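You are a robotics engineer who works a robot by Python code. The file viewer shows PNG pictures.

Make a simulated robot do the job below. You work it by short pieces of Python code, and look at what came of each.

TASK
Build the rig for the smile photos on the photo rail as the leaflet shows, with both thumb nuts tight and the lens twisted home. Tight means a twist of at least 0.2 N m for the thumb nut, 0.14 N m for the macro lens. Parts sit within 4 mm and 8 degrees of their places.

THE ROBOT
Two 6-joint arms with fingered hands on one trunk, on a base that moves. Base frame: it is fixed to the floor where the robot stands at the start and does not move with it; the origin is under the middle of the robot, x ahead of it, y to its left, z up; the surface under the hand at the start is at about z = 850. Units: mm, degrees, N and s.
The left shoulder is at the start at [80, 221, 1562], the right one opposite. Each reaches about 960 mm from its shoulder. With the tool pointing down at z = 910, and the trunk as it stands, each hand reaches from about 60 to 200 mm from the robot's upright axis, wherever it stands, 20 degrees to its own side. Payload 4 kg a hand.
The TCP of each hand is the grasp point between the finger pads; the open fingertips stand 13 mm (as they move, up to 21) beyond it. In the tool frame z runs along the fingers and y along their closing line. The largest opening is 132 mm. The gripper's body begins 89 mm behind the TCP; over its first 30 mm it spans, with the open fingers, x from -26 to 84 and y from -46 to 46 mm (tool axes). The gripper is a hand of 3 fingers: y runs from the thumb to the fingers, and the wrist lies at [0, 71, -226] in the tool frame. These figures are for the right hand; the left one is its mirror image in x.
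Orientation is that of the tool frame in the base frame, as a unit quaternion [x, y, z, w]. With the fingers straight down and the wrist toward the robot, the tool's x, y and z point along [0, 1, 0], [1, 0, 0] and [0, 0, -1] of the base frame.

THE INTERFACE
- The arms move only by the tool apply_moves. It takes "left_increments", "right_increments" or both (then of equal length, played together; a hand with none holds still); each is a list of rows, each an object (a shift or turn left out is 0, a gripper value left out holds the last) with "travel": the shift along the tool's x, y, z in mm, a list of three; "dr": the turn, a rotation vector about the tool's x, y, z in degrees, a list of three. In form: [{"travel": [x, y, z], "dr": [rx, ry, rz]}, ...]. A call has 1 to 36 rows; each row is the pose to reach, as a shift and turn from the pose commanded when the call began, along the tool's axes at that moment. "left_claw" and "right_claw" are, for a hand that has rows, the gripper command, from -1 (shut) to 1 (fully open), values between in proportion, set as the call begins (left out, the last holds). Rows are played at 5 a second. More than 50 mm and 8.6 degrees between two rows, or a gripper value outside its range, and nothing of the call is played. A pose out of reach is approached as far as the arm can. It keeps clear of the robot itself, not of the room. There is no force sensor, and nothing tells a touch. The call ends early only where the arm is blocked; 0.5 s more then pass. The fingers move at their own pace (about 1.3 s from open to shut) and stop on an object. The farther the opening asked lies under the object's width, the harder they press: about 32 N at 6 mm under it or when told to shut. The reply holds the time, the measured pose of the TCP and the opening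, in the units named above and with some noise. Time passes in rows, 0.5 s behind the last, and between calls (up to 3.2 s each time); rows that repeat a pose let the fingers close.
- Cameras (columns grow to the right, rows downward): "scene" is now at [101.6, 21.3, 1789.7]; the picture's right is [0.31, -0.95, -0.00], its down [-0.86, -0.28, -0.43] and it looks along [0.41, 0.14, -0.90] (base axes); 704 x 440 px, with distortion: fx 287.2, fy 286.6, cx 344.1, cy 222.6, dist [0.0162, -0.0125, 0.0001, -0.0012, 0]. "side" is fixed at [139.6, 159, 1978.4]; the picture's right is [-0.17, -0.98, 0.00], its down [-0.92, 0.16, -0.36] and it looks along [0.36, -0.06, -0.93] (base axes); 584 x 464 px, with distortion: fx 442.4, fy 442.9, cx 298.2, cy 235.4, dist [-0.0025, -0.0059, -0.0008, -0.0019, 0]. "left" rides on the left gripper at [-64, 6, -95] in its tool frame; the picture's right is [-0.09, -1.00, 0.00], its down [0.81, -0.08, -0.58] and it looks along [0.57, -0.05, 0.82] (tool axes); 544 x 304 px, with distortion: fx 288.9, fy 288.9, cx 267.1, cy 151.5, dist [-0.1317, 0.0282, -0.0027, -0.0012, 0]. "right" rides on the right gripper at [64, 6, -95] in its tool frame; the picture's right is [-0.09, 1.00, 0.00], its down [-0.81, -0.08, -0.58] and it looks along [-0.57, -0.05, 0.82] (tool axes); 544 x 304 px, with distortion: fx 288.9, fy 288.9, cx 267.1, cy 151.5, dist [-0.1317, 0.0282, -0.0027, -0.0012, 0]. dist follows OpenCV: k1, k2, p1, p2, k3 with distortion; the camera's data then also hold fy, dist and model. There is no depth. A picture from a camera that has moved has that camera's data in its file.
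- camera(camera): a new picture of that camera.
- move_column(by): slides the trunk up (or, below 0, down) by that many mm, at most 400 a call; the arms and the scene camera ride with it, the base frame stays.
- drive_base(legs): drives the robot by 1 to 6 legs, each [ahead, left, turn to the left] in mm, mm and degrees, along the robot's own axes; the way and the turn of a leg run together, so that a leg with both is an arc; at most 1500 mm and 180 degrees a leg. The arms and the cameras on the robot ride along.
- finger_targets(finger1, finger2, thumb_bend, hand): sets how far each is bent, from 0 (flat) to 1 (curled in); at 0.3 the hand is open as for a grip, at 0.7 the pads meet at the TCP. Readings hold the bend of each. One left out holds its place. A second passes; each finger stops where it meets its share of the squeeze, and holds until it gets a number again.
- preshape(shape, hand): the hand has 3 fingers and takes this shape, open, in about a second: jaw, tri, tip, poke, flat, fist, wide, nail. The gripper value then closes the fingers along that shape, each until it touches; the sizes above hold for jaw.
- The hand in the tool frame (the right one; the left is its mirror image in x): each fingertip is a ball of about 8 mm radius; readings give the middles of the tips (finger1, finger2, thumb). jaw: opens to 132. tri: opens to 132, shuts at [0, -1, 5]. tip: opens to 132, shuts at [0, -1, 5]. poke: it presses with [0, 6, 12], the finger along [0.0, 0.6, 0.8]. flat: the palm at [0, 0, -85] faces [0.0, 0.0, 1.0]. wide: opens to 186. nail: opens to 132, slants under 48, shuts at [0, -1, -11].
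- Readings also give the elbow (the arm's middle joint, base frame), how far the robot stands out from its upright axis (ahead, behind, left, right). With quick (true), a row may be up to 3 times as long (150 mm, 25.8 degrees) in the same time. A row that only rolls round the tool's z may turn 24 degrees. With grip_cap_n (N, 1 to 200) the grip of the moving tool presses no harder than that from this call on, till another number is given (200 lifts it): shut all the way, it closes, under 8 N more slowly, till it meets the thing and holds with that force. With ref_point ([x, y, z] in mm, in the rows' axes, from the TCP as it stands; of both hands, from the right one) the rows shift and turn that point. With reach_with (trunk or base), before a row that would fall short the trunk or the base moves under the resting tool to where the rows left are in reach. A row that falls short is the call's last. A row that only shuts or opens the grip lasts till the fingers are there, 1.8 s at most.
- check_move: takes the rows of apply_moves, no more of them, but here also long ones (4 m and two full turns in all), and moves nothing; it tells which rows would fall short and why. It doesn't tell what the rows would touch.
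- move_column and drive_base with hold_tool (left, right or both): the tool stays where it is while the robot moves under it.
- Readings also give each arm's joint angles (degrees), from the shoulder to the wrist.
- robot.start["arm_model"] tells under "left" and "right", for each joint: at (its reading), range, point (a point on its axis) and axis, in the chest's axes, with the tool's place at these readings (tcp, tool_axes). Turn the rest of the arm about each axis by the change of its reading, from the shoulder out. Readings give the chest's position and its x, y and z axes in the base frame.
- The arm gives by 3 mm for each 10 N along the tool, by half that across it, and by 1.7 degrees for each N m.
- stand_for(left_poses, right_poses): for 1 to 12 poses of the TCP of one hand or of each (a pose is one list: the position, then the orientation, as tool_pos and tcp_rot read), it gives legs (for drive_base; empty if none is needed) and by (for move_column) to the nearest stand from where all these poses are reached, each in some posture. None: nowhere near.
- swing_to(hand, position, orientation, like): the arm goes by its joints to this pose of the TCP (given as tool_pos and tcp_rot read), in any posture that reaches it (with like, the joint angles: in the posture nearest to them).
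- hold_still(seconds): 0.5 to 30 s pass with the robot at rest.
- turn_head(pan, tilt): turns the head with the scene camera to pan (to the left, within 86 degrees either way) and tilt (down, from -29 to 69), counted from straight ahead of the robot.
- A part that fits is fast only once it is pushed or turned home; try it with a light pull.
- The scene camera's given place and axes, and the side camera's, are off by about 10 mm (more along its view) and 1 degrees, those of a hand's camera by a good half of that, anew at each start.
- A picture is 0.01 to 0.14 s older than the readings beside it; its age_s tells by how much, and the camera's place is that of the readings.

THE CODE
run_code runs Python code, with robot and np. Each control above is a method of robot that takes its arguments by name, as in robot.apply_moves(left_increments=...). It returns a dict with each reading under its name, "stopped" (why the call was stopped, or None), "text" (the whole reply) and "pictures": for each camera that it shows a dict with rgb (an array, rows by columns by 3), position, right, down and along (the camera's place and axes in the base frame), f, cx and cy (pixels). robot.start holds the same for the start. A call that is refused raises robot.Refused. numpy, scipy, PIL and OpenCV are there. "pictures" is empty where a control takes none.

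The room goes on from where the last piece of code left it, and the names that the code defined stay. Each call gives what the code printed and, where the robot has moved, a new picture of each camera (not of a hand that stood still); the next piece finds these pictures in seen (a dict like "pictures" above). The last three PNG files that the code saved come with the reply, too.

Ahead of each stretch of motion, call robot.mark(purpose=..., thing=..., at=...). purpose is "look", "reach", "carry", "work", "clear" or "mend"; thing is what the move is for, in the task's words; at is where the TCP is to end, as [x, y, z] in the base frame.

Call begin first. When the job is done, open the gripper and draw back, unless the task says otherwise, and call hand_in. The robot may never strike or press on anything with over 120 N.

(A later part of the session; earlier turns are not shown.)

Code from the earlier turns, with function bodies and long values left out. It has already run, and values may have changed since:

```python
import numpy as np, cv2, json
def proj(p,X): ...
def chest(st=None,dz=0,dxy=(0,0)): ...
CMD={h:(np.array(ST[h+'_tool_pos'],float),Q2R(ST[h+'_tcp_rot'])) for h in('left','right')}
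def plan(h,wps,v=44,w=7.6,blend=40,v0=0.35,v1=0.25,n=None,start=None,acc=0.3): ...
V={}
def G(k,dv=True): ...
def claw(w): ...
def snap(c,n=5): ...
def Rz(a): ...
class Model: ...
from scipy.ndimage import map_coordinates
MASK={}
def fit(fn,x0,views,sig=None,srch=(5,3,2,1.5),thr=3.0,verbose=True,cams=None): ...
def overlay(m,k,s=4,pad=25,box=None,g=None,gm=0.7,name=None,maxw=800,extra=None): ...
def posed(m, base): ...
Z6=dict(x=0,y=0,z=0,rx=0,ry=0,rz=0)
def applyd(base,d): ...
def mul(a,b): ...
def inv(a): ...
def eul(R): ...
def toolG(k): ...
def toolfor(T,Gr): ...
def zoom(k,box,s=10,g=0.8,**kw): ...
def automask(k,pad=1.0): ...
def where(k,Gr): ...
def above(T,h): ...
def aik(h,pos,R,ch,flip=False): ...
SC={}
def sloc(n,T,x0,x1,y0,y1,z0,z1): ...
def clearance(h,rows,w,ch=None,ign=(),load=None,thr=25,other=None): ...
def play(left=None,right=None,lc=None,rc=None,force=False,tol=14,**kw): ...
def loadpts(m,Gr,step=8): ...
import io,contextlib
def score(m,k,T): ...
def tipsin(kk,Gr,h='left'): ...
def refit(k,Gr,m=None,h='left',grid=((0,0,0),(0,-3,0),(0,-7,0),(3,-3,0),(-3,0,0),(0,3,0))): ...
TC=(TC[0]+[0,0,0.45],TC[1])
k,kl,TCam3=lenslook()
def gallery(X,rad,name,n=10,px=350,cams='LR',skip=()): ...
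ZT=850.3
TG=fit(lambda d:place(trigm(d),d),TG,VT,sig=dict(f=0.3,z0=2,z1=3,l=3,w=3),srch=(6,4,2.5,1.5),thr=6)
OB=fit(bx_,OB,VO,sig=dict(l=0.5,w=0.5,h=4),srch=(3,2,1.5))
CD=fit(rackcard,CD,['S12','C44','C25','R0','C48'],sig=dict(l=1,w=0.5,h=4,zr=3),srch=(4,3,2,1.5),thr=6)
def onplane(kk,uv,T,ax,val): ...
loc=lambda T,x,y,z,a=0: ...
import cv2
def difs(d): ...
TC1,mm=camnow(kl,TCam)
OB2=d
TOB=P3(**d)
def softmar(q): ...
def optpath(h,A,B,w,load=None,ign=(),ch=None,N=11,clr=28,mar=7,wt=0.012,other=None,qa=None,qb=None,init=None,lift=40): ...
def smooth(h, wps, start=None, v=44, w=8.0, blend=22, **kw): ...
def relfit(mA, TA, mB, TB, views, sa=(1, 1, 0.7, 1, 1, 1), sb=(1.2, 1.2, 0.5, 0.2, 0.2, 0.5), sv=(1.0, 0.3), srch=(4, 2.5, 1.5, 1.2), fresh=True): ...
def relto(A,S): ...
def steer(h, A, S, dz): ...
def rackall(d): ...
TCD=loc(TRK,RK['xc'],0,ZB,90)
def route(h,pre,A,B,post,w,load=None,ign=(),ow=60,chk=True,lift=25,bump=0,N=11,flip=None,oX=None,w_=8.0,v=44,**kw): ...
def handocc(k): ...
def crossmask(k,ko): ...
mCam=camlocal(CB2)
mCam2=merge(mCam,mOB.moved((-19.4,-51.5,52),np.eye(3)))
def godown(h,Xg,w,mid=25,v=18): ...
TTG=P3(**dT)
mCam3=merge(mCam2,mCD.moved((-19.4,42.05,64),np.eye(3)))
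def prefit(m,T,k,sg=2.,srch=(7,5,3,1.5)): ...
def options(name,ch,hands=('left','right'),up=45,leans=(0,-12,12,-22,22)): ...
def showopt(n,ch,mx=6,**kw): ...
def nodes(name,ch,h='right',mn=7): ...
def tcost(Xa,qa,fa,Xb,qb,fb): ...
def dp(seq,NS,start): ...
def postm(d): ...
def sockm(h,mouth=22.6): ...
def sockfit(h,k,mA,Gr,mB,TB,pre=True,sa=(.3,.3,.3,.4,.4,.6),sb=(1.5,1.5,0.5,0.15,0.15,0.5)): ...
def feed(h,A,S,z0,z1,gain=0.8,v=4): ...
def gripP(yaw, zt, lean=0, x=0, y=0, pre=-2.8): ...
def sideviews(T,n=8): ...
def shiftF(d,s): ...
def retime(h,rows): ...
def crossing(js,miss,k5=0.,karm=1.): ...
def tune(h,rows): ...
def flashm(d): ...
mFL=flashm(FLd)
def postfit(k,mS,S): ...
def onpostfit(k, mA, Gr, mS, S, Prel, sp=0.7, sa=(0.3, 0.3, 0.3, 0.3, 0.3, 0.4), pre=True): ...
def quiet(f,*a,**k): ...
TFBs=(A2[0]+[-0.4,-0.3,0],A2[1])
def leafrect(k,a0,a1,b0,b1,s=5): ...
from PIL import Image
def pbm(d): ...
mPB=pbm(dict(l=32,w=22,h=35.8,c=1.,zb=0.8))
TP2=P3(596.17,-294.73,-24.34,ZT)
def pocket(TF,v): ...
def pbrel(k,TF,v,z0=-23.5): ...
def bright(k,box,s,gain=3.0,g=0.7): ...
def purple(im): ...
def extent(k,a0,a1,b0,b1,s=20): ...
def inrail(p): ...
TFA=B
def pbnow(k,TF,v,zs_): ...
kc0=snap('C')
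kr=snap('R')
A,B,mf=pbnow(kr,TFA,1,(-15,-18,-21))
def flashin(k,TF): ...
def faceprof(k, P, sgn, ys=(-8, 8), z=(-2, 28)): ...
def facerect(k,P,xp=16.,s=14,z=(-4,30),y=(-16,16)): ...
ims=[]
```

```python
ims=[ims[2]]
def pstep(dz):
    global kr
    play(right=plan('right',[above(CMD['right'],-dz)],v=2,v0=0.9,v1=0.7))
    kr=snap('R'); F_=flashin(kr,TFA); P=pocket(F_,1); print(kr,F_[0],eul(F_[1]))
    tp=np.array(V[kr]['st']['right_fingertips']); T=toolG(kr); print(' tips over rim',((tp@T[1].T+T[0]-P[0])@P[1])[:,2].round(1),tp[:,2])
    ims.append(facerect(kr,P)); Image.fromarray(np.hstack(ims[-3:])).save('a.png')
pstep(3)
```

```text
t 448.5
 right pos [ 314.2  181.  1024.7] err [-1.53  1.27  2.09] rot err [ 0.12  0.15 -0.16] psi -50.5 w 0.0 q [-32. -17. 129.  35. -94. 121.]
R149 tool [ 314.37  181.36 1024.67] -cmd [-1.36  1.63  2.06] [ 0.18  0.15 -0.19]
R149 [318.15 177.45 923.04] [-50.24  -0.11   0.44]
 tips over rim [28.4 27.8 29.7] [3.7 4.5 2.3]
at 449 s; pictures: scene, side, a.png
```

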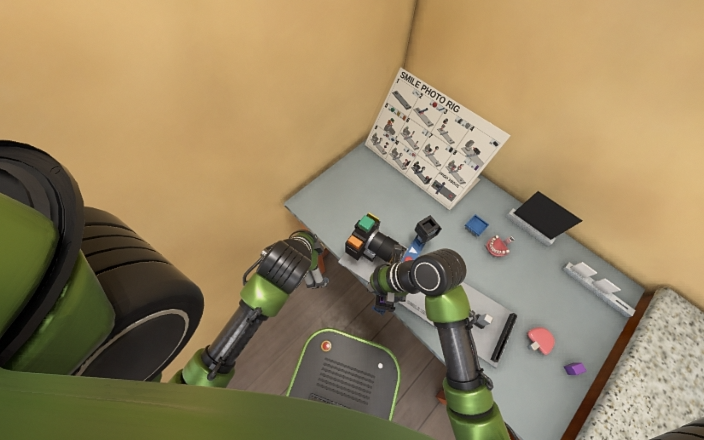

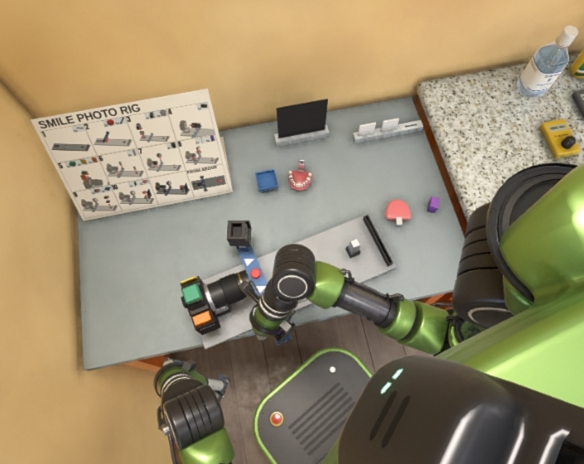

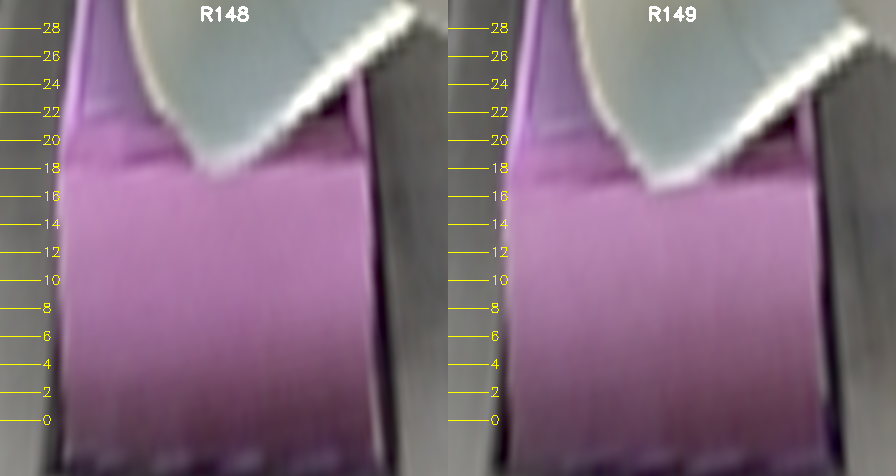

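```python
pstep(2.2)
kc=snap('C')
a=np.asarray(V[kc0]['rgb']).astype(float); b=np.asarray(V[kc]['rgb']).astype(float); dI=np.clip(128+4*(b-a).mean(2),0,255).astype(np.uint8)
Image.fromarray(cv2.resize(dI[200:370,160:410],None,fx=4,fy=4,interpolation=cv2.INTER_CUBIC)).save('b.png')
```

```text
t 449.3
 right pos [ 315.6  181.4 1020.7] err [-0.13  1.67  0.29] rot err [ 0.12  0.15 -0.16] psi -50.5 w 0.0 q [-32. -17. 129.  35. -94. 120.]
R150 tool [ 315.23  181.39 1021.  ] -cmd [-0.5   1.66  0.59] [ 0.16  0.18 -0.11]
R150 [318.72 177.54 923.13] [-50.39  -0.13   0.28]
 tips over rim [24.7 24.  26. ] [3.7 4.5 2.3]
at 449 s; pictures: scene, right, side, a.png, b.png
```

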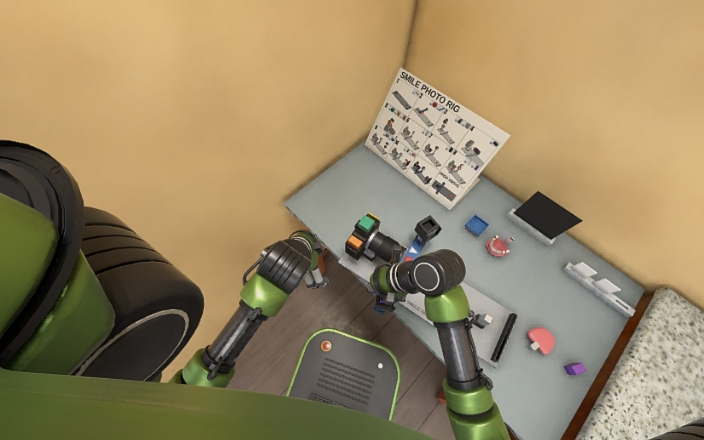

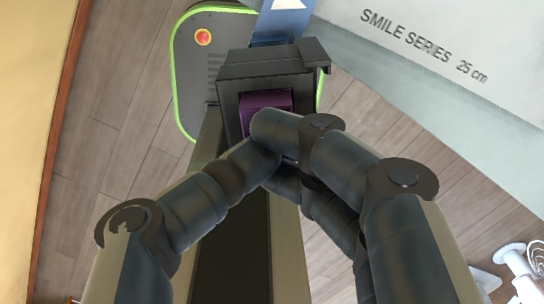

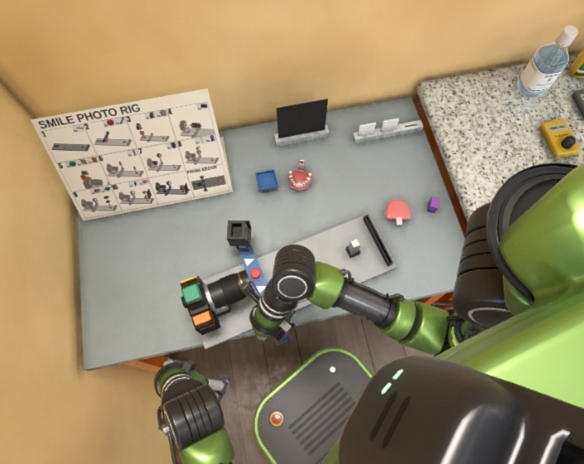

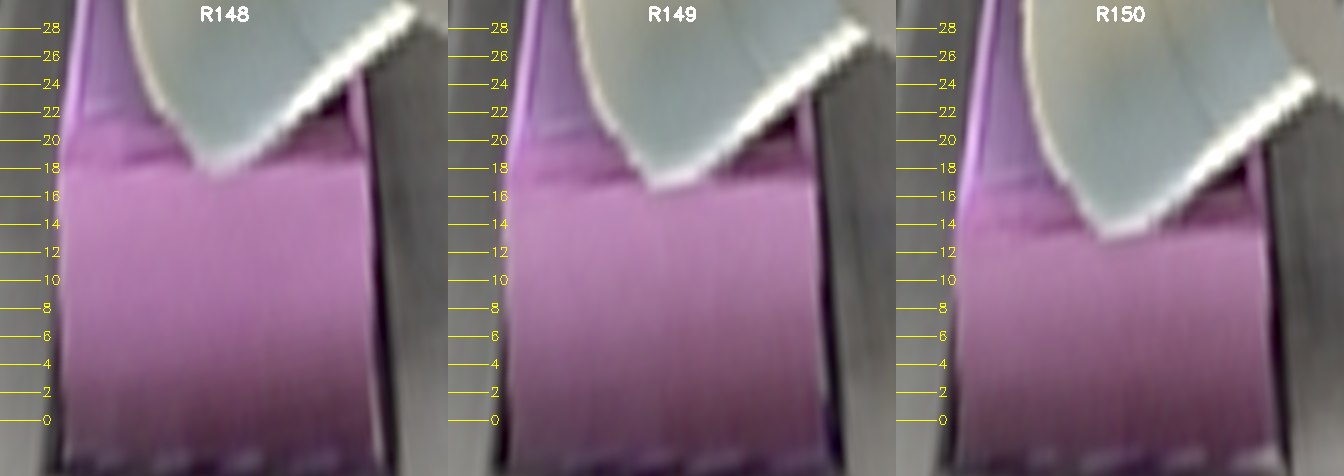

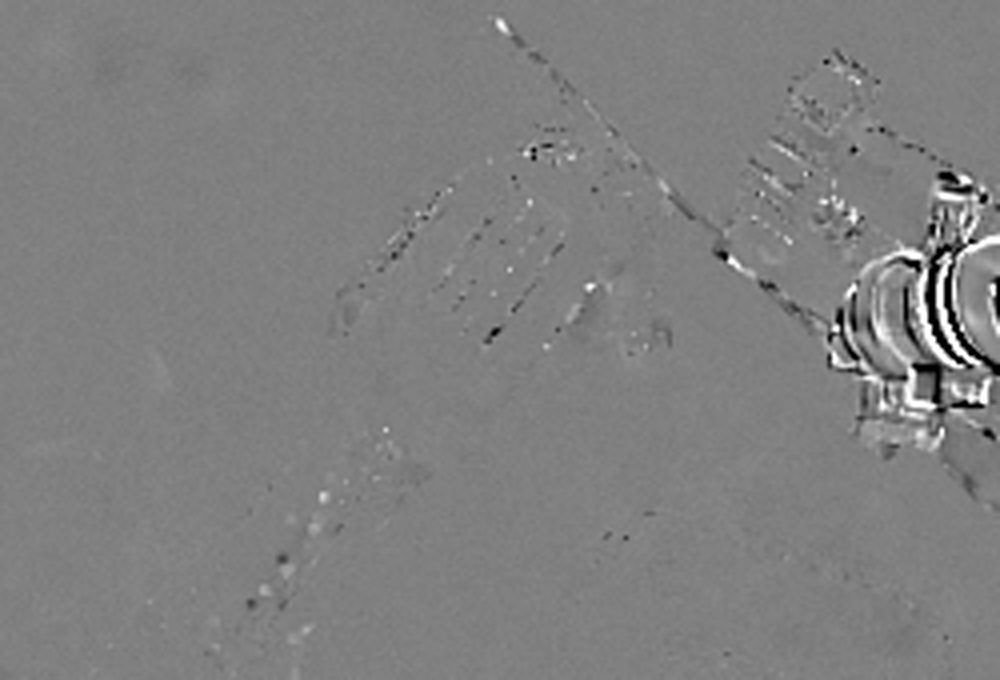

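```python
kl=snap('L')
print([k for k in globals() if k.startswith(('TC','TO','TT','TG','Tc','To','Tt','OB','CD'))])
for n in('mOB','mCD','mTG','mCam','mCam2','mCam3','mRis'):
    P_=np.array([p for s in globals()[n].seg for p in s]+[p for c in globals()[n].cyl for p in c[:2]]); print(n,P_.min(0).round(1),P_.max(0).round(1))
for n in('cam','hump','shoe','obat','card','trigger','riser','clamp','qr'): print(n,SC[n][1].round(1),SC[n][3])
Image.fromarray(zoom(kl,(280,90,460,304),4.5,g=0.7)).save('a.png')
```

```text
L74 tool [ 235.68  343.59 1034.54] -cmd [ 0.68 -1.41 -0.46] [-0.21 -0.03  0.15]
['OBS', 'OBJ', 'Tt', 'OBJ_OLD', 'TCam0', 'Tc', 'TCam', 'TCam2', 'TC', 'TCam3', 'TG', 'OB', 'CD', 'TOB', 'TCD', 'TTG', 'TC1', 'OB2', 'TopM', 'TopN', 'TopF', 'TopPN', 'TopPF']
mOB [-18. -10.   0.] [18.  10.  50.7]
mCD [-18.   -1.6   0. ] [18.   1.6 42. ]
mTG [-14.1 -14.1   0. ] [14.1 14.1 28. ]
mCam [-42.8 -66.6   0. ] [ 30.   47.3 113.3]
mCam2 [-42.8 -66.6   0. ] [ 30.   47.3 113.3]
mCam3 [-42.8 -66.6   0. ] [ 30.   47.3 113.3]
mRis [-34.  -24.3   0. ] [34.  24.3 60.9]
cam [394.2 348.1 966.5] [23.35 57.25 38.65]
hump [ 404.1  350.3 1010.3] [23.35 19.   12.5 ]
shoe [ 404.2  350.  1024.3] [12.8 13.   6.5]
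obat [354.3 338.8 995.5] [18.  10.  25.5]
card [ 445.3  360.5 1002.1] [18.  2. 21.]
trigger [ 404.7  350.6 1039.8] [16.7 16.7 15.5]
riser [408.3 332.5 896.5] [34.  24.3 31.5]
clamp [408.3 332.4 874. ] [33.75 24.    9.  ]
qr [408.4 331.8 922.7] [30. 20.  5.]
at 449 s; pictures: a.png
```

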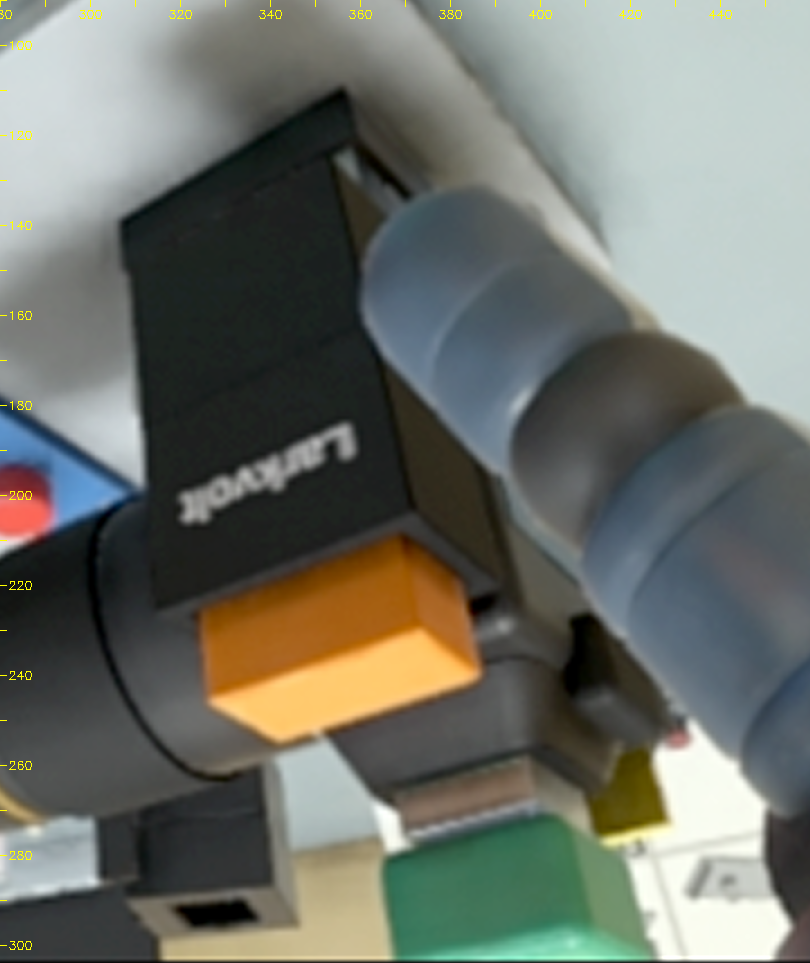

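```python
print(TCam3[0],eul(TCam3[1]),TC[0],TC1[0])
automask(kl,0.3)
Tc_=prefit(mCam3,TCam3,kl,sg=2.); print(Tc_[0],eul(Tc_[1]))
for nm,uv in[('seam',(313,185.5)),('seam',(357,164.5)),('top',(316,225)),('top',(371,204)),('low',(308,140))]: print(nm,onplane(kl,uv,Tc_,1,-66.6))
for nm,uv in[('bat top',(326.5,245)),('bat top',(373,229)),('bat rim',(325,224)),('bat rim',(369,209))]: print(nm,onplane(kl,uv,Tc_,1,-62.8))
print(OB,OB2,CD,TG)
overlay(mCam3.moved(*Tc_),kl,s=4,box=(280,90,460,304),name='o1.png')
```

```text
[408.81 331.78 918.72] [-76.06   0.32  -2.08] [409.17 331.65 918.76] [409.2  331.75 917.84]
[409.29 330.5  916.32] [-76.91   0.46  -2.28]
seam [  2.6 -66.6  50.6]
seam [-37.9 -66.6  50.5]
top [  3.4 -66.6  85.2]
top [-41.4 -66.6  85.3]
low [  2.8 -66.6   0.9]
bat top [ -1.3 -62.8 101. ]
bat top [-37.6 -62.8 100.7]
bat rim [ -2.1 -62.8  84.9]
bat rim [-37.8 -62.8  86.1]
{'x': np.float64(467.83887403676647), 'y': np.float64(-315.42834733690114), 'a': np.float64(52.212680717284556), 'l': np.float64(36.00804279180334), 'w': np.float64(20.017687002472094), 'h': np.float64(50.6800715730023)} {'x': np.float64(466.75409166215485), 'y': np.float64(-313.8820724559721), 'a': np.float64(55.133576097112304), 'z': np.float64(849.9678168392268), 'l': np.float64(36.05124852664609), 'w': np.float64(19.822134750696918), 'h': np.float64(50.4428738242911)} {'x': np.float64(862.9031596695006), 'y': np.float64(-302.02363492523534), 'a': np.float64(93.12078269943876), 'l': np.float64(37.5057477598211), 'w': np.float64(3.225989446618726), 'h': np.float64(44.486771771476405), 'zr': np.float64(16.701025262481068)} {'x': np.float64(632.8057978927261), 'y': np.float64(363.1726884116257), 'a': np.float64(6.4188807254793865), 'l': np.float64(33.288089002287485), 'w': np.float64(33.15851127681457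), 'z0': np.float64(9.960172055193055), 'z1': np.float64(30.490853074221757), 'f': np.float64(17.90224148418952)}
at 449 s; pictures: o1.png
```

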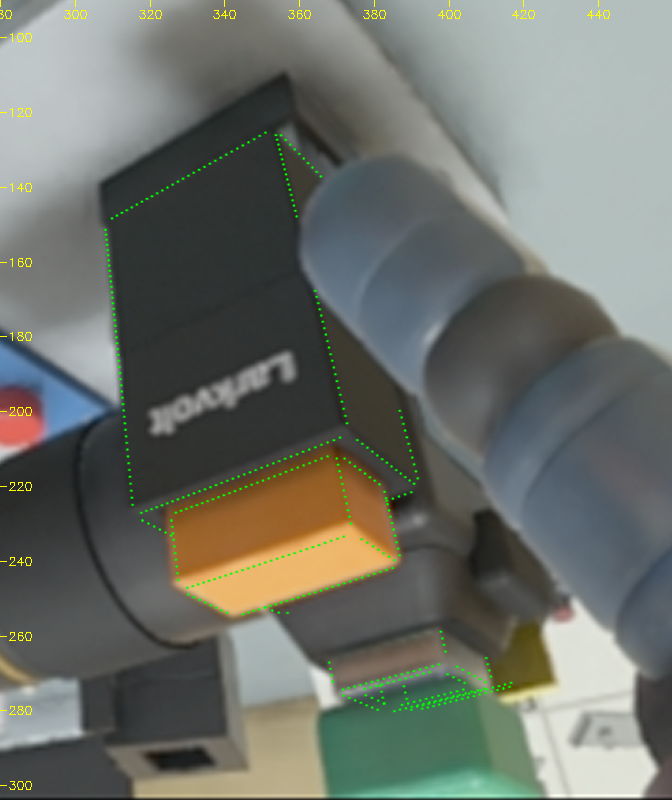

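```python
print(TOB[0],TCD[0],TTG[0])
print(len(mCam.seg),len(mCam2.seg),len(mCam3.seg))
for a,b in mCam3.seg[len(mCam2.seg)-4:]: print(a.round(1),b.round(1))
gallery(SC['shoe'][1]+[0,0,4],35,'a.png',n=10,px=300)
gallery(SC['card'][1]+[0,0,4],40,'b.png',n=10,px=300)
```

```text
[ 467.14 -313.61  850.44] [ 859.04 -299.44  854.28] [633.21 362.1  851.4 ]
140 152 168
[-37.4 -61.5  52. ] [-37.4 -61.5 102.7]
[ -1.4 -61.5  52. ] [ -1.4 -61.5 102.7]
[ -1.4 -41.5  52. ] [ -1.4 -41.5 102.7]
[-37.4 -41.5  52. ] [-37.4 -41.5 102.7]
[-37.4  40.5 106. ] [ -1.4  40.5 106. ]
[ -1.4  40.5 106. ] [ -1.4  43.6 106. ]
[ -1.4  43.6 106. ] [-37.4  43.6 106. ]
[-37.4  43.6 106. ] [-37.4  40.5 106. ]
[-37.4  40.5  64. ] [-1.4 40.5 64. ]
[-1.4 40.5 64. ] [-1.4 43.6 64. ]
[-1.4 43.6 64. ] [-37.4  43.6  64. ]
[-37.4  43.6  64. ] [-37.4  40.5  64. ]
[-37.4  40.5  64. ] [-37.4  40.5 106. ]
[-1.4 40.5 64. ] [ -1.4  40.5 106. ]
[-1.4 43.6 64. ] [ -1.4  43.6 106. ]
[-37.4  43.6  64. ] [-37.4  43.6 106. ]
[-31.8 -12.6 105. ] [-31.8 -12.6 113.2]
[-31.8  12.6 105. ] [-31.8  12.6 113.2]
[ -6.6 -12.6 105. ] [ -6.6 -12.6 113.2]
[ -6.6  12.6 105. ] [ -6.6  12.6 113.2]
[('R97', 82), ('L29', 112), ('L26', 122), ('L27', 132), ('R112', 133), ('R103', 148), ('L31', 191), ('L14', 196), ('L47', 221), ('L74', 252)]
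[('R76', 68), ('R105', 141), ('L29', 153), ('R112', 160), ('L26', 169), ('L32', 182), ('L31', 215), ('L47', 240), ('L15', 284), ('L74', 296)]
at 449 s; pictures: a.png, b.png
```

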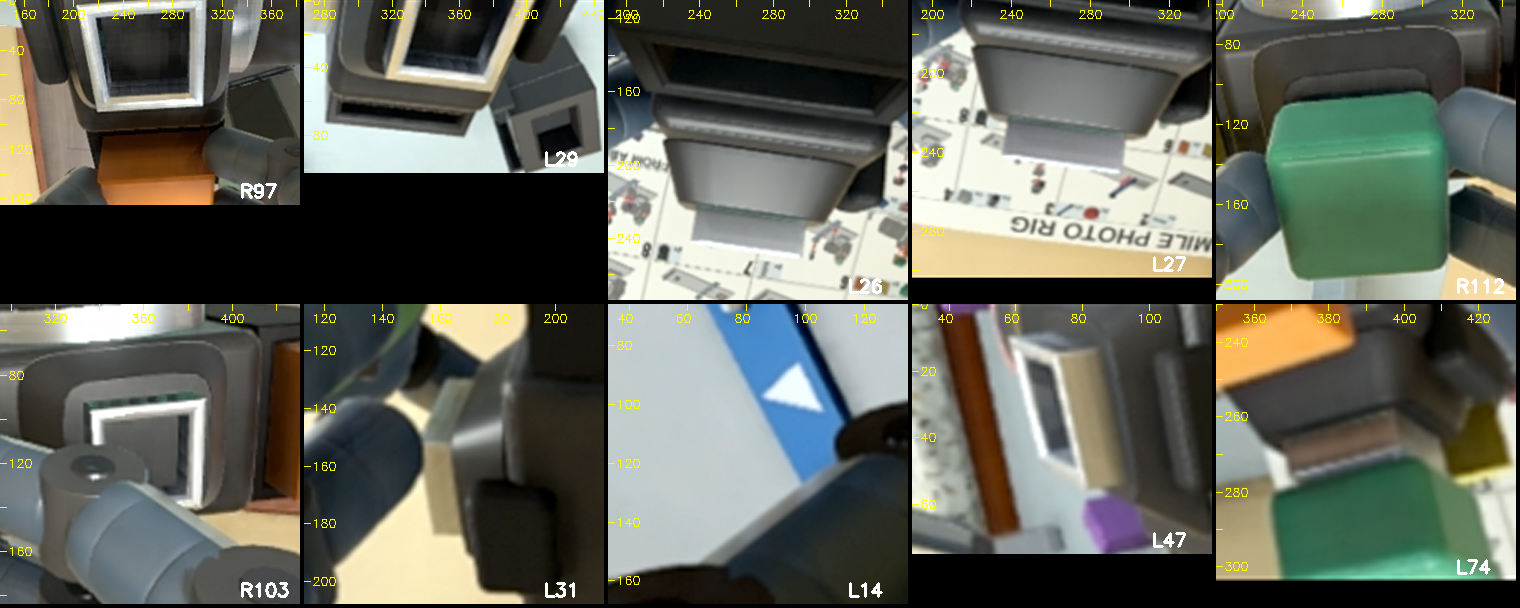

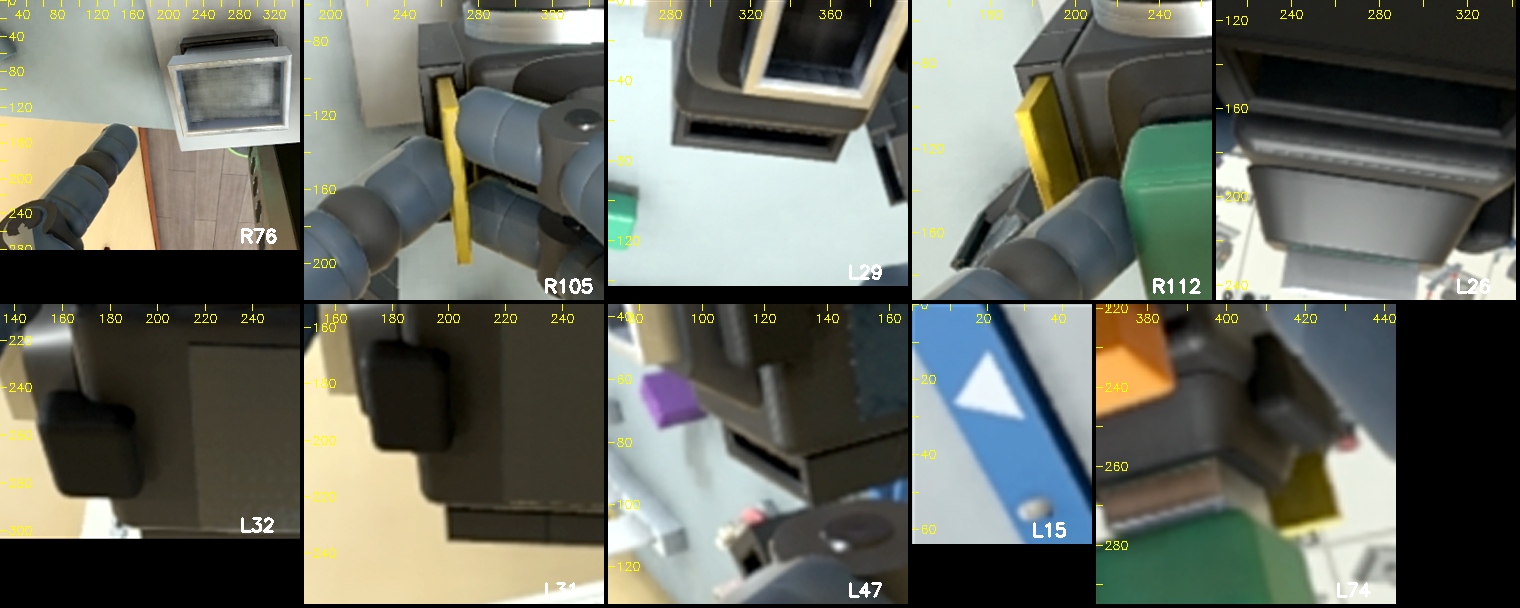

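```python
TFA=flashin(kr,TFA); sloc('batN',pocket(TFA,1),-16,16,-11,11,0,14.2)
GP2=gripP(270,32.0,1.5,pre=-2.2); XP2=mul(TP2,GP2); C0=CMD['right']
rows=route('right',[above(C0,10)],above(C0,22),above(XP2,62),[above(XP2,46)],42,ow=64,lift=10,N=9)
print(aik('right',*XP2,chest()).round())
```

```text
right 17 rows, min margin 7 at 6, max dq 9, end [  66.    7.   88.   38. -103.   85.]
  tilt 4 [[316, 180, 1033], [379, 113, 1037], [459, 18, 1008], [519, -90, 978], [566, -207, 959], [596, -294, 943]]
  right clear: batN 20 (tip@0), flashA 29 (tip@0), nose 29 (tip@16), ARM 87 (fing/fing@0)
   (None, '')
[ 66.   8.  80.  37. -97.  80.]
at 449 s; pictures: scene, side
```

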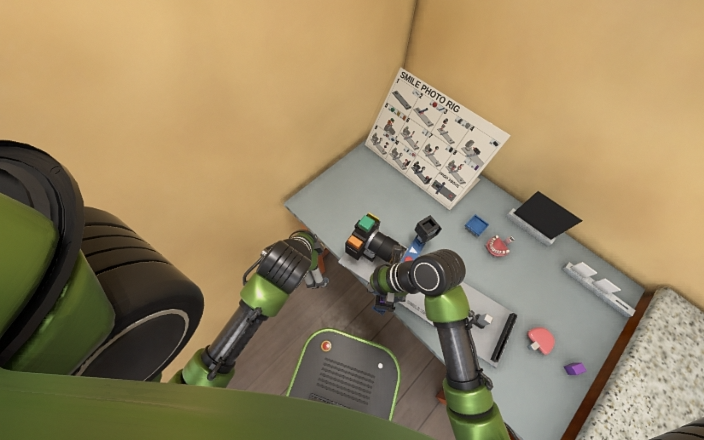

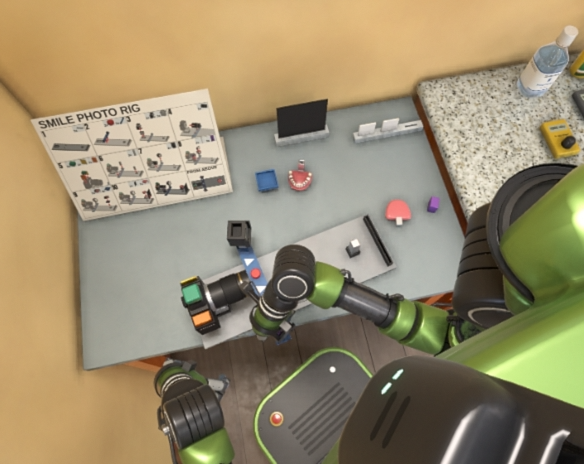

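```python
c=clearance('right',[above(XP2,30),above(XP2,15),XP2],40,ign=('P2',),thr=40); print(SC['nose'],SC['slab'])
clearance('right',[above(XP2,30),above(XP2,15),XP2],34,ign=('P2',),thr=40)
```

```text
right clear: nose 11 (fing@2), slab 11 (fing@2), ujaw 16 (tip@2), counter 20 (fing@2), table 23 (tip@2)
('c', array([ 664.78, -369.53,  909.  ]), array([[ 0.  , -0.05,  1.  ],
       [ 0.  ,  1.  ,  0.05],
       [-1.  ,  0.  ,  0.  ]]), array([ 12, 303])) ('b', array([ 664.18, -367.56,  901.  ]), array([[ 1.  , -0.05,  0.  ],
       [ 0.05,  1.  ,  0.  ],
       [ 0.  ,  0.  ,  1.  ]]), array([302.5,  10. ,   8. ]))
  right clear: nose 12 (fing@2), slab 12 (fing@2), ujaw 18 (tip@2), counter 21 (fing@2), table 23 (tip@2)
at 449 s; pictures: none, as the robot has not moved
```

```python
robot.mark(purpose='reach',thing='flash battery',at=[float(v) for v in XP2[0]])
play(right=rows,rc=claw(38),grip_cap_n=19)
kr=snap('R'); automask(kr,0.3)
dd=fit(posed(mPB,TP2),Z6,[kr],sig=dict(x=4,y=4,z=1,rx=.2,ry=.2,rz=3),srch=(8,5,3,1.5,1)); T_=applyd(TP2,dd); print(T_[0],eul(T_[1]))
overlay(mPB.moved(*T_),kr,s=5,name='o1.png')
```

```text
t 453.9
 right pos [ 596.3 -294.8  931. ] err [-0.05 -0.18 -1.8 ] rot err [0.03 0.13 0.3 ] psi -114.0 w 37.9 q [  67.    7.   89.   38. -104.   84.]
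R151 tool [ 595.83 -293.99  931.78] -cmd [-0.52  0.63 -1.02] [-0.01  0.19  0.2 ]
x=0.47(0.24) y=0.79(0.17) z=-0.51(0.52) rx=-0.01(0.19) ry=-0.01(0.18) rz=-0.24(0.42) | n {'R151': (149, 151)} med 0.24
[ 596.64 -293.94  849.79] [-24.58  -0.01  -0.  ]
at 454 s; pictures: scene, right, side, o1.png
```

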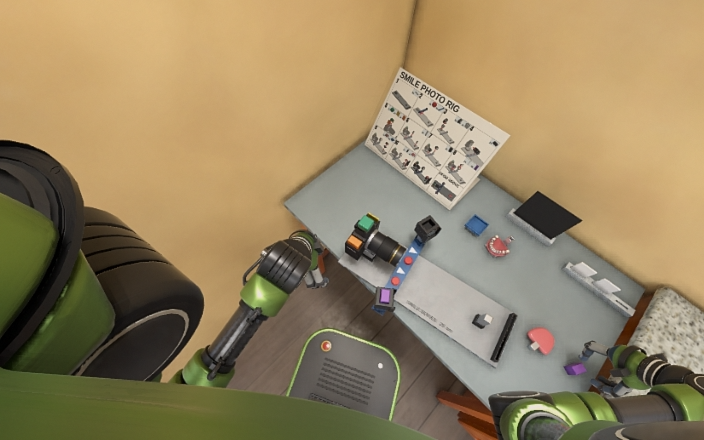

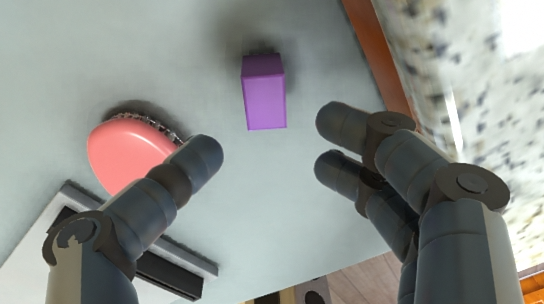

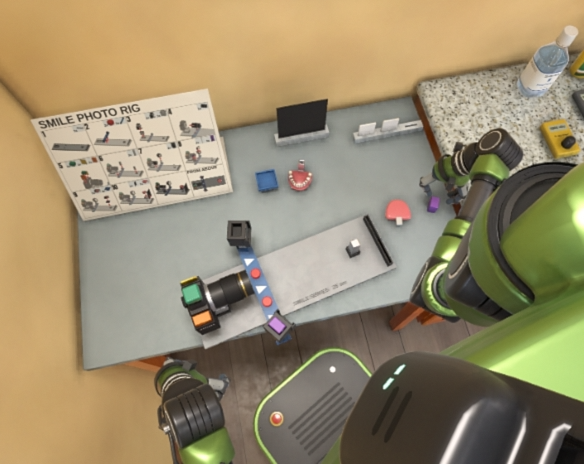

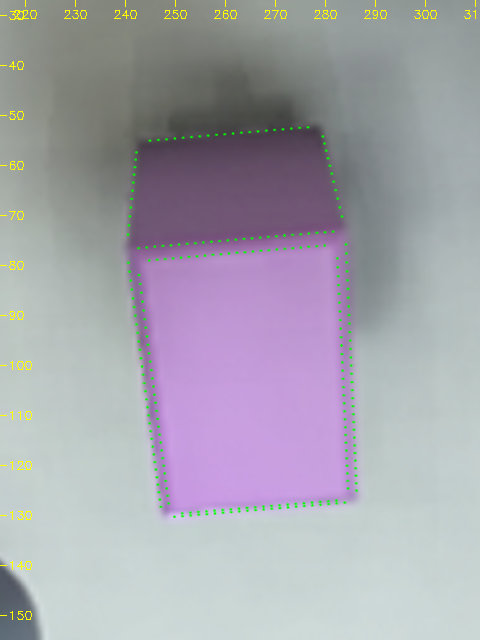

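```python
o=SC['nose']; ax=o[2][:,2]; m=Model(); m.cyl.append((o[1]-ax*150,o[1]+ax*100,12.)); 
overlay(m,kr,s=3,box=(330,0,544,200),name='o1.png')
```

```text
at 454 s; pictures: o1.png
```

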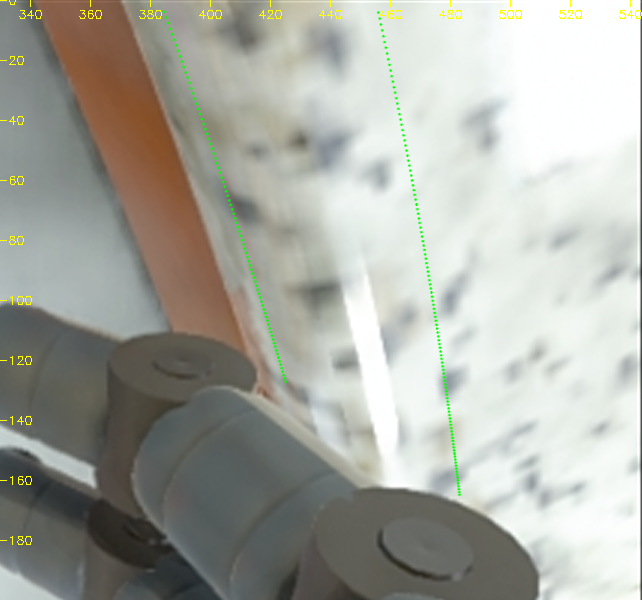

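```python
TP2=(np.r_[T_[0][:2],ZT],Rz(eul(T_[1])[0]))
Xg=mul(TP2,GP2); Xg=(Xg[0]-0.6*(toolG(kr)[0]-CMD['right'][0]),Xg[1])
godown('right',Xg,36,mid=22)
kr=snap('R'); automask(kr,0.3)
dd=fit(posed(mPB,TP2),Z6,[kr],sig=dict(x=2,y=2,z=1.5,rx=.2,ry=.2,rz=1),srch=(5,2.5,1.5,1)); T_=applyd(TP2,dd); print(T_[0],eul(T_[1]))
tp=tipsin(kr,mul(inv(toolG(kr)),T_),'right'); print(tp)
overlay(mPB.moved(*T_),kr,s=5,name='o1.png')
```

```text
t 455.3
 right pos [ 596.3 -293.   887.3] err [-0.83  1.21 -0.1 ] rot err [ 0.05  0.24 -0.05] psi -114.6 w 36.2 q [ 67.   7.  82.  37. -98.  80.]
R152 tool [ 596.54 -292.63  886.93] -cmd [-0.59  1.58 -0.47] [ 0.02  0.22 -0.12]
x=0.76(0.19) y=-0.34(0.13) z=-0.66(0.25) rx=-0.00(0.17) ry=-0.06(0.16) rz=-0.05(0.27) | n {'R152': (203, 203)} med 0.15
[ 597.4  -294.28  849.64] [-24.63  -0.06   0.02]
[[  9.8 -25.4  32.9]
 [-13.  -25.   33.4]
 [ -2.1  28.   31.8]]
at 455 s; pictures: scene, right, side, o1.png
```

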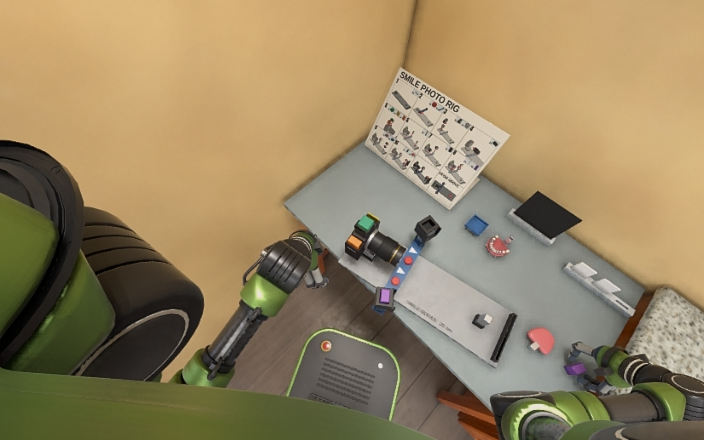

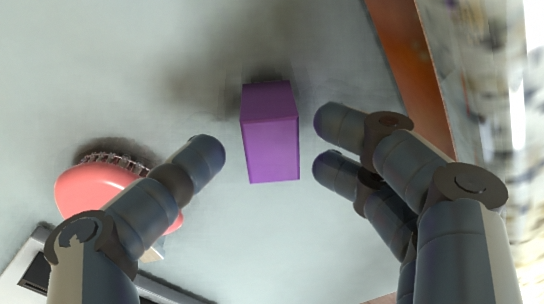

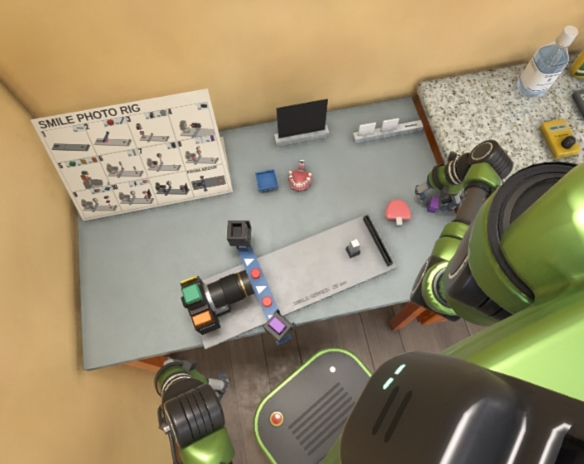

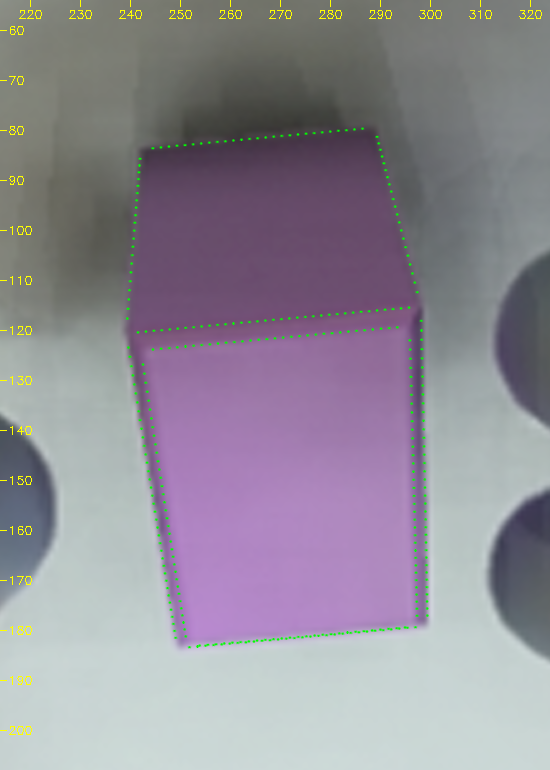

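```python
c=(tp[:2].mean(0)+tp[2])/2; sh=T_[1]@np.array([-c[0]*0.8,-c[1]*0.75,0.0]); print(sh)
X=(CMD['right'][0]+sh,CMD['right'][1])
play(right=[X,X],rc=-1,grip_cap_n=19)
kr=snap('R')
GrP=refit(kr,mul(inv(toolG(kr)),T_),mPB,'right',grid=((0,0,0),(3,0,0),(-3,0,0),(0,2,0),(0,-2,0)))
where(kr,GrP); print(tipsin(kr,GrP,'right'))
overlay(mPB.moved(*mul(toolG(kr),GrP)),kr,s=5,box=(210,60,330,210),name='o1.png')
SC.pop('P2',None)
PkF=pocket(TFBs,0); PkF=(PkF[0],Rz(eul(PkF[1])[0]))
XB=toolfor(above(PkF,11),GrP); C0=CMD['right']; ld=loadpts(mPB,GrP)
rows=route('right',[above(C0,16)],above(C0,38),above(XB,16),[XB],20,load=ld,ow=64,lift=35,N=9)
print(len(rows), aik('right',*XB,chest()).round())
```

```text
[ 0.91 -1.57  0.  ]
t 456.3
 right pos [ 597.1 -294.6  886.5] err [-0.94  1.18 -0.91] rot err [ 0.05  0.24 -0.16] psi -114.7 w 16.9 q [ 67.   8.  81.  37. -98.  80.]
R153 tool [ 596.46 -293.9   886.96] -cmd [-1.58  1.87 -0.45] [-0.05  0.15 -0.16]
score 0.88
x=0.01(0.22) y=0.03(0.24) z=-0.01(0.27) rx=0.05(0.40) ry=-0.03(0.27) rz=-0.03(0.40) | n {'R153h': (150, 150)} med 0.20
  part [ 596.57 -293.42  850.08] [-24.57  -0.23  -0.05]
[[ 12.1 -17.9  31. ]
 [-11.7 -18.   32.7]
 [  0.3  18.5  31.4]]
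  right 17 rows, min margin 10 at 3, max dq 7, end [-10.  10. 104.  25. -84. 144.]
  tilt 3 [[598, -296, 900], [599, -229, 962], [597, -102, 987], [589, 24, 1016], [576, 149, 1047], [562, 241, 1051]]
  right clear: flashB 12 (load@16), table 13 (load@0), nose 18 (fing@0), slab 19 (tip@0), counter 26 (fing@0), ujaw 29 (tip@0), ARM 256 (elbow/wrist@15)
   (None, '')
17 [-10.  10. 104.  25. -84. 144.]
at 456 s; pictures: scene, right, side, o1.png
```

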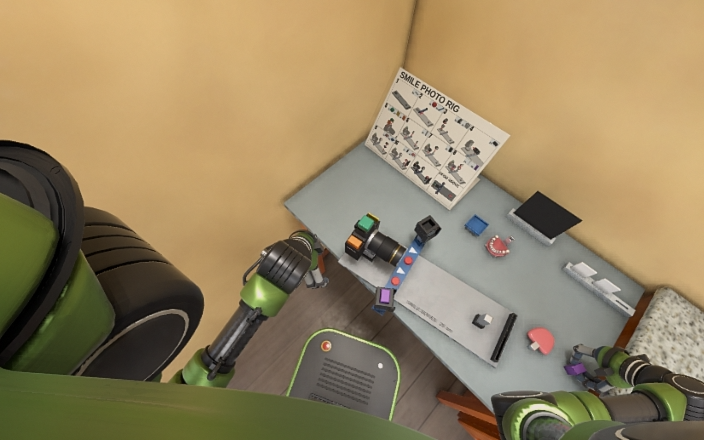

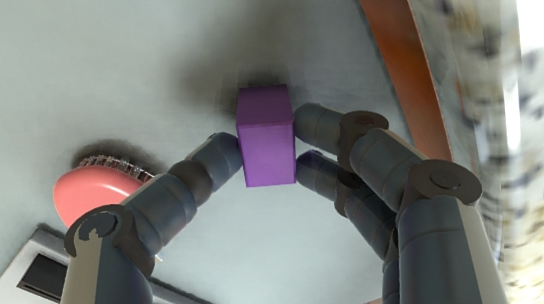

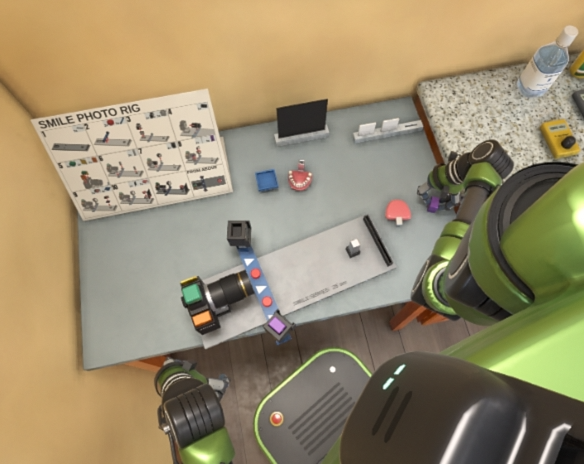

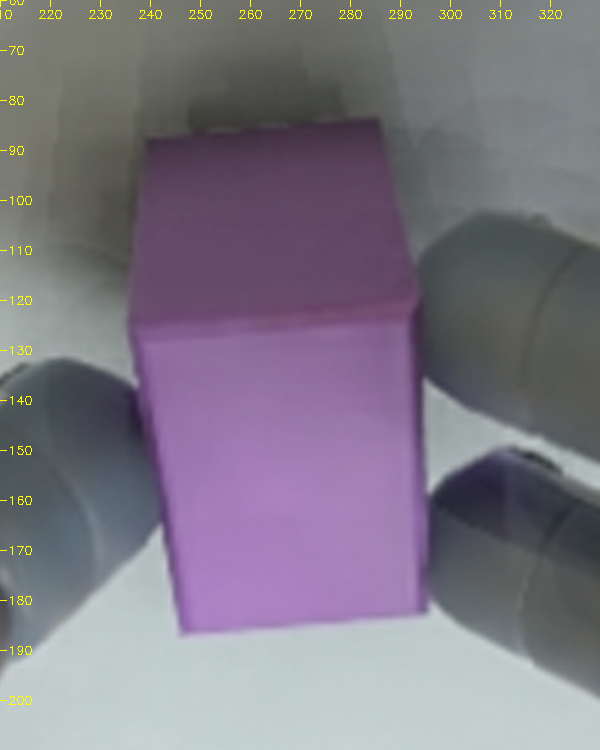

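```python
robot.mark(purpose='carry',thing='flash battery',at=[float(v) for v in toolfor(above(PkF,-21.6),GrP)[0]])
play(right=rows)
kr=snap('R')
GrP=refit(kr,GrP,mPB,'right',grid=((0,0,0),(3,0,0),(-3,0,0),(0,3,0),(0,-3,0)))
A,B,mf=sockfit('right',kr,mPB,GrP,mFL,TFBs,sb=(1.5,1.5,1.0,0.5,0.5,0.8))
S=pocket(B,0); r=mul(inv(S),A); print('A',A[0],eul(A[1]),'B',B[0],eul(B[1]),'rel',r[0],eul(r[1])); print(tipsin(kr,GrP,'right'))
overlay(mf(kr),kr,s=4,name='o1.png')
```

```text
t 460.8
 right pos [ 561.6  243.6 1041. ] err [-0.55  1.67  0.84] rot err [ 0.15  0.02 -0.31] psi -99.6 w 19.2 q [-10.   9. 105.  25. -85. 145.]
R154 tool [ 561.47  243.62 1041.42] -cmd [-0.68  1.69  1.26] [ 0.2  -0.09 -0.37]
score 0.89
x=-0.00(0.21) y=-0.07(0.26) z=0.02(0.26) rx=-0.00(0.47) ry=-0.00(0.21) rz=0.27(0.47) | n {'R154h': (137, 137)} med 0.13
ax=0.00(0.15) bx=-0.07(0.19) ay=-0.02(0.15) by=-0.04(0.26) az=-0.01(0.18) bz=0.38(0.41) arx=0.03(0.27) brx=-0.02(0.25) ary=-0.01(0.18) bry=0.20(0.16) arz=0.07(0.32) brz=0.01(0.19) | n {'R154': (370, 383)} med 0.16
A [ 562.54  244.26 1006.72] [-9.36  0.25  2.36] B [560.62 239.95 923.5 ] [-99.31  -0.16  -0.43] rel [ 0.57 -0.01 13.73] [-0.05 -0.18  2.52]
[[ 10.1 -17.4  31.3]
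 [-13.4 -17.1  31.1]
 [ -0.7  15.9  30.7]]
at 461 s; pictures: scene, right, side, o1.png
```

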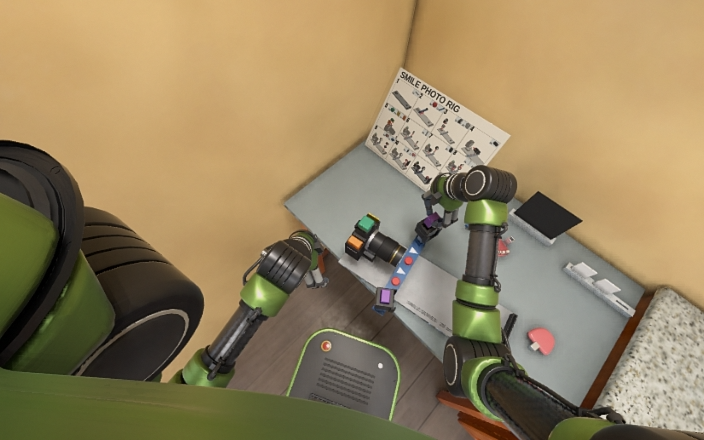

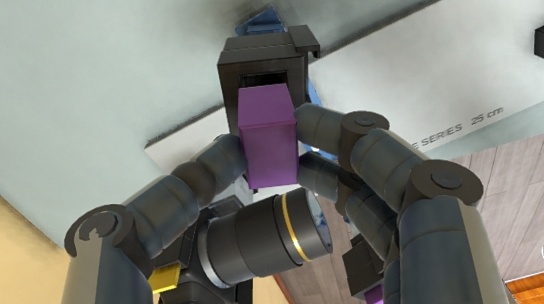

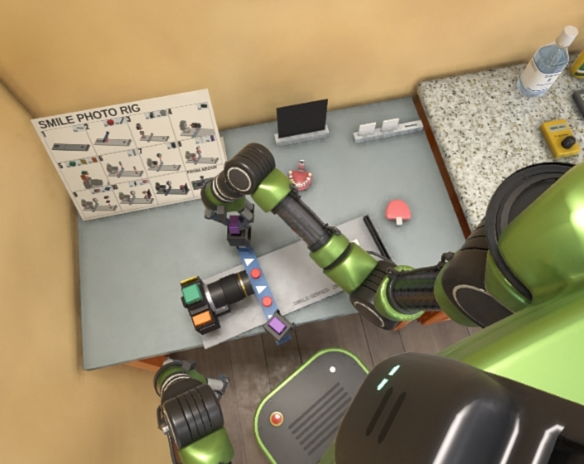

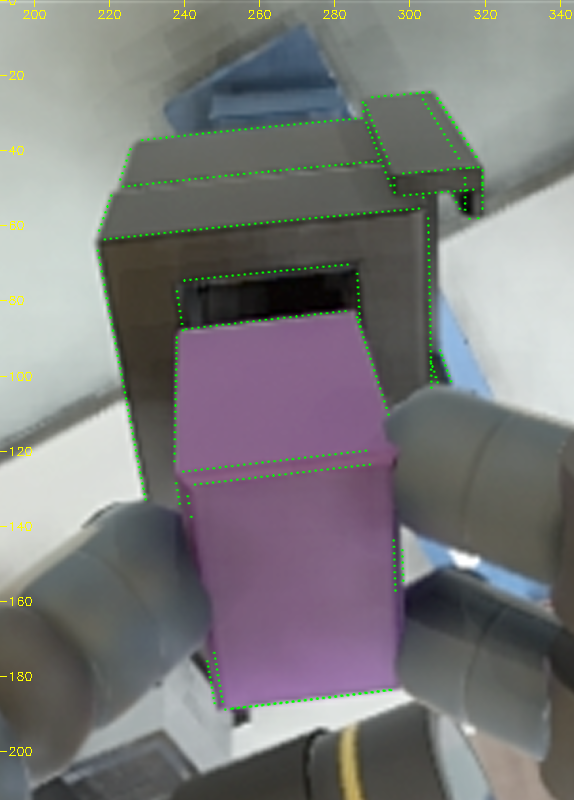

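```python
TFBs=B; S2=loc(S,r[0][0]*0.15,r[0][1]*0.15,0)
X=steer('right',A,S2,2.5)
play(right=plan('right',[above(X,3),X],v=7,blend=3,v0=0.6,v1=0.5))
kr=snap('R')
A,B,mf=sockfit('right',kr,mPB,GrP,mFL,TFBs,sb=(1.5,1.5,1.0,0.4,0.4,0.6))
S=pocket(B,0); r=mul(inv(S),A); print('A',A[0],eul(A[1]),'B',B[0],eul(B[1]),'rel',r[0],eul(r[1]))
overlay(mf(kr),kr,s=7,box=(210,40,330,140),name='o1.png')
Image.fromarray(zoom(kr,(210,40,330,140),7,g=0.55)).save('a.png')
```

```text
t 461.8
 right pos [ 562.6  242.3 1030.7] err [ 0.7  -1.13  1.7 ] rot err [ 0.12 -0.02 -0.22] psi -99.4 w 19.0 q [-11.  10. 102.  23. -85. 145.]
R155 tool [ 561.86  242.89 1029.97] -cmd [-0.04 -0.54  0.96] [ 0.09 -0.02 -0.18]
ax=0.10(0.15) bx=0.08(0.18) ay=0.11(0.15) by=-0.05(0.24) az=-0.14(0.19) bz=0.28(0.34) arx=-0.42(0.27) brx=-0.04(0.22) ary=-0.04(0.18) bry=0.03(0.15) arz=-0.21(0.32) brz=0.05(0.19) | n {'R155': (373, 393)} med 0.17
A [562.62 242.11 995.12] [-9.4   0.39 -0.71] B [561.19 238.5  924.31] [-99.18  -0.2   -0.43] rel [ 0.31 -0.8   1.33] [-0.21 -0.04 -0.51]
at 462 s; pictures: scene, right, side, o1.png, a.png
```

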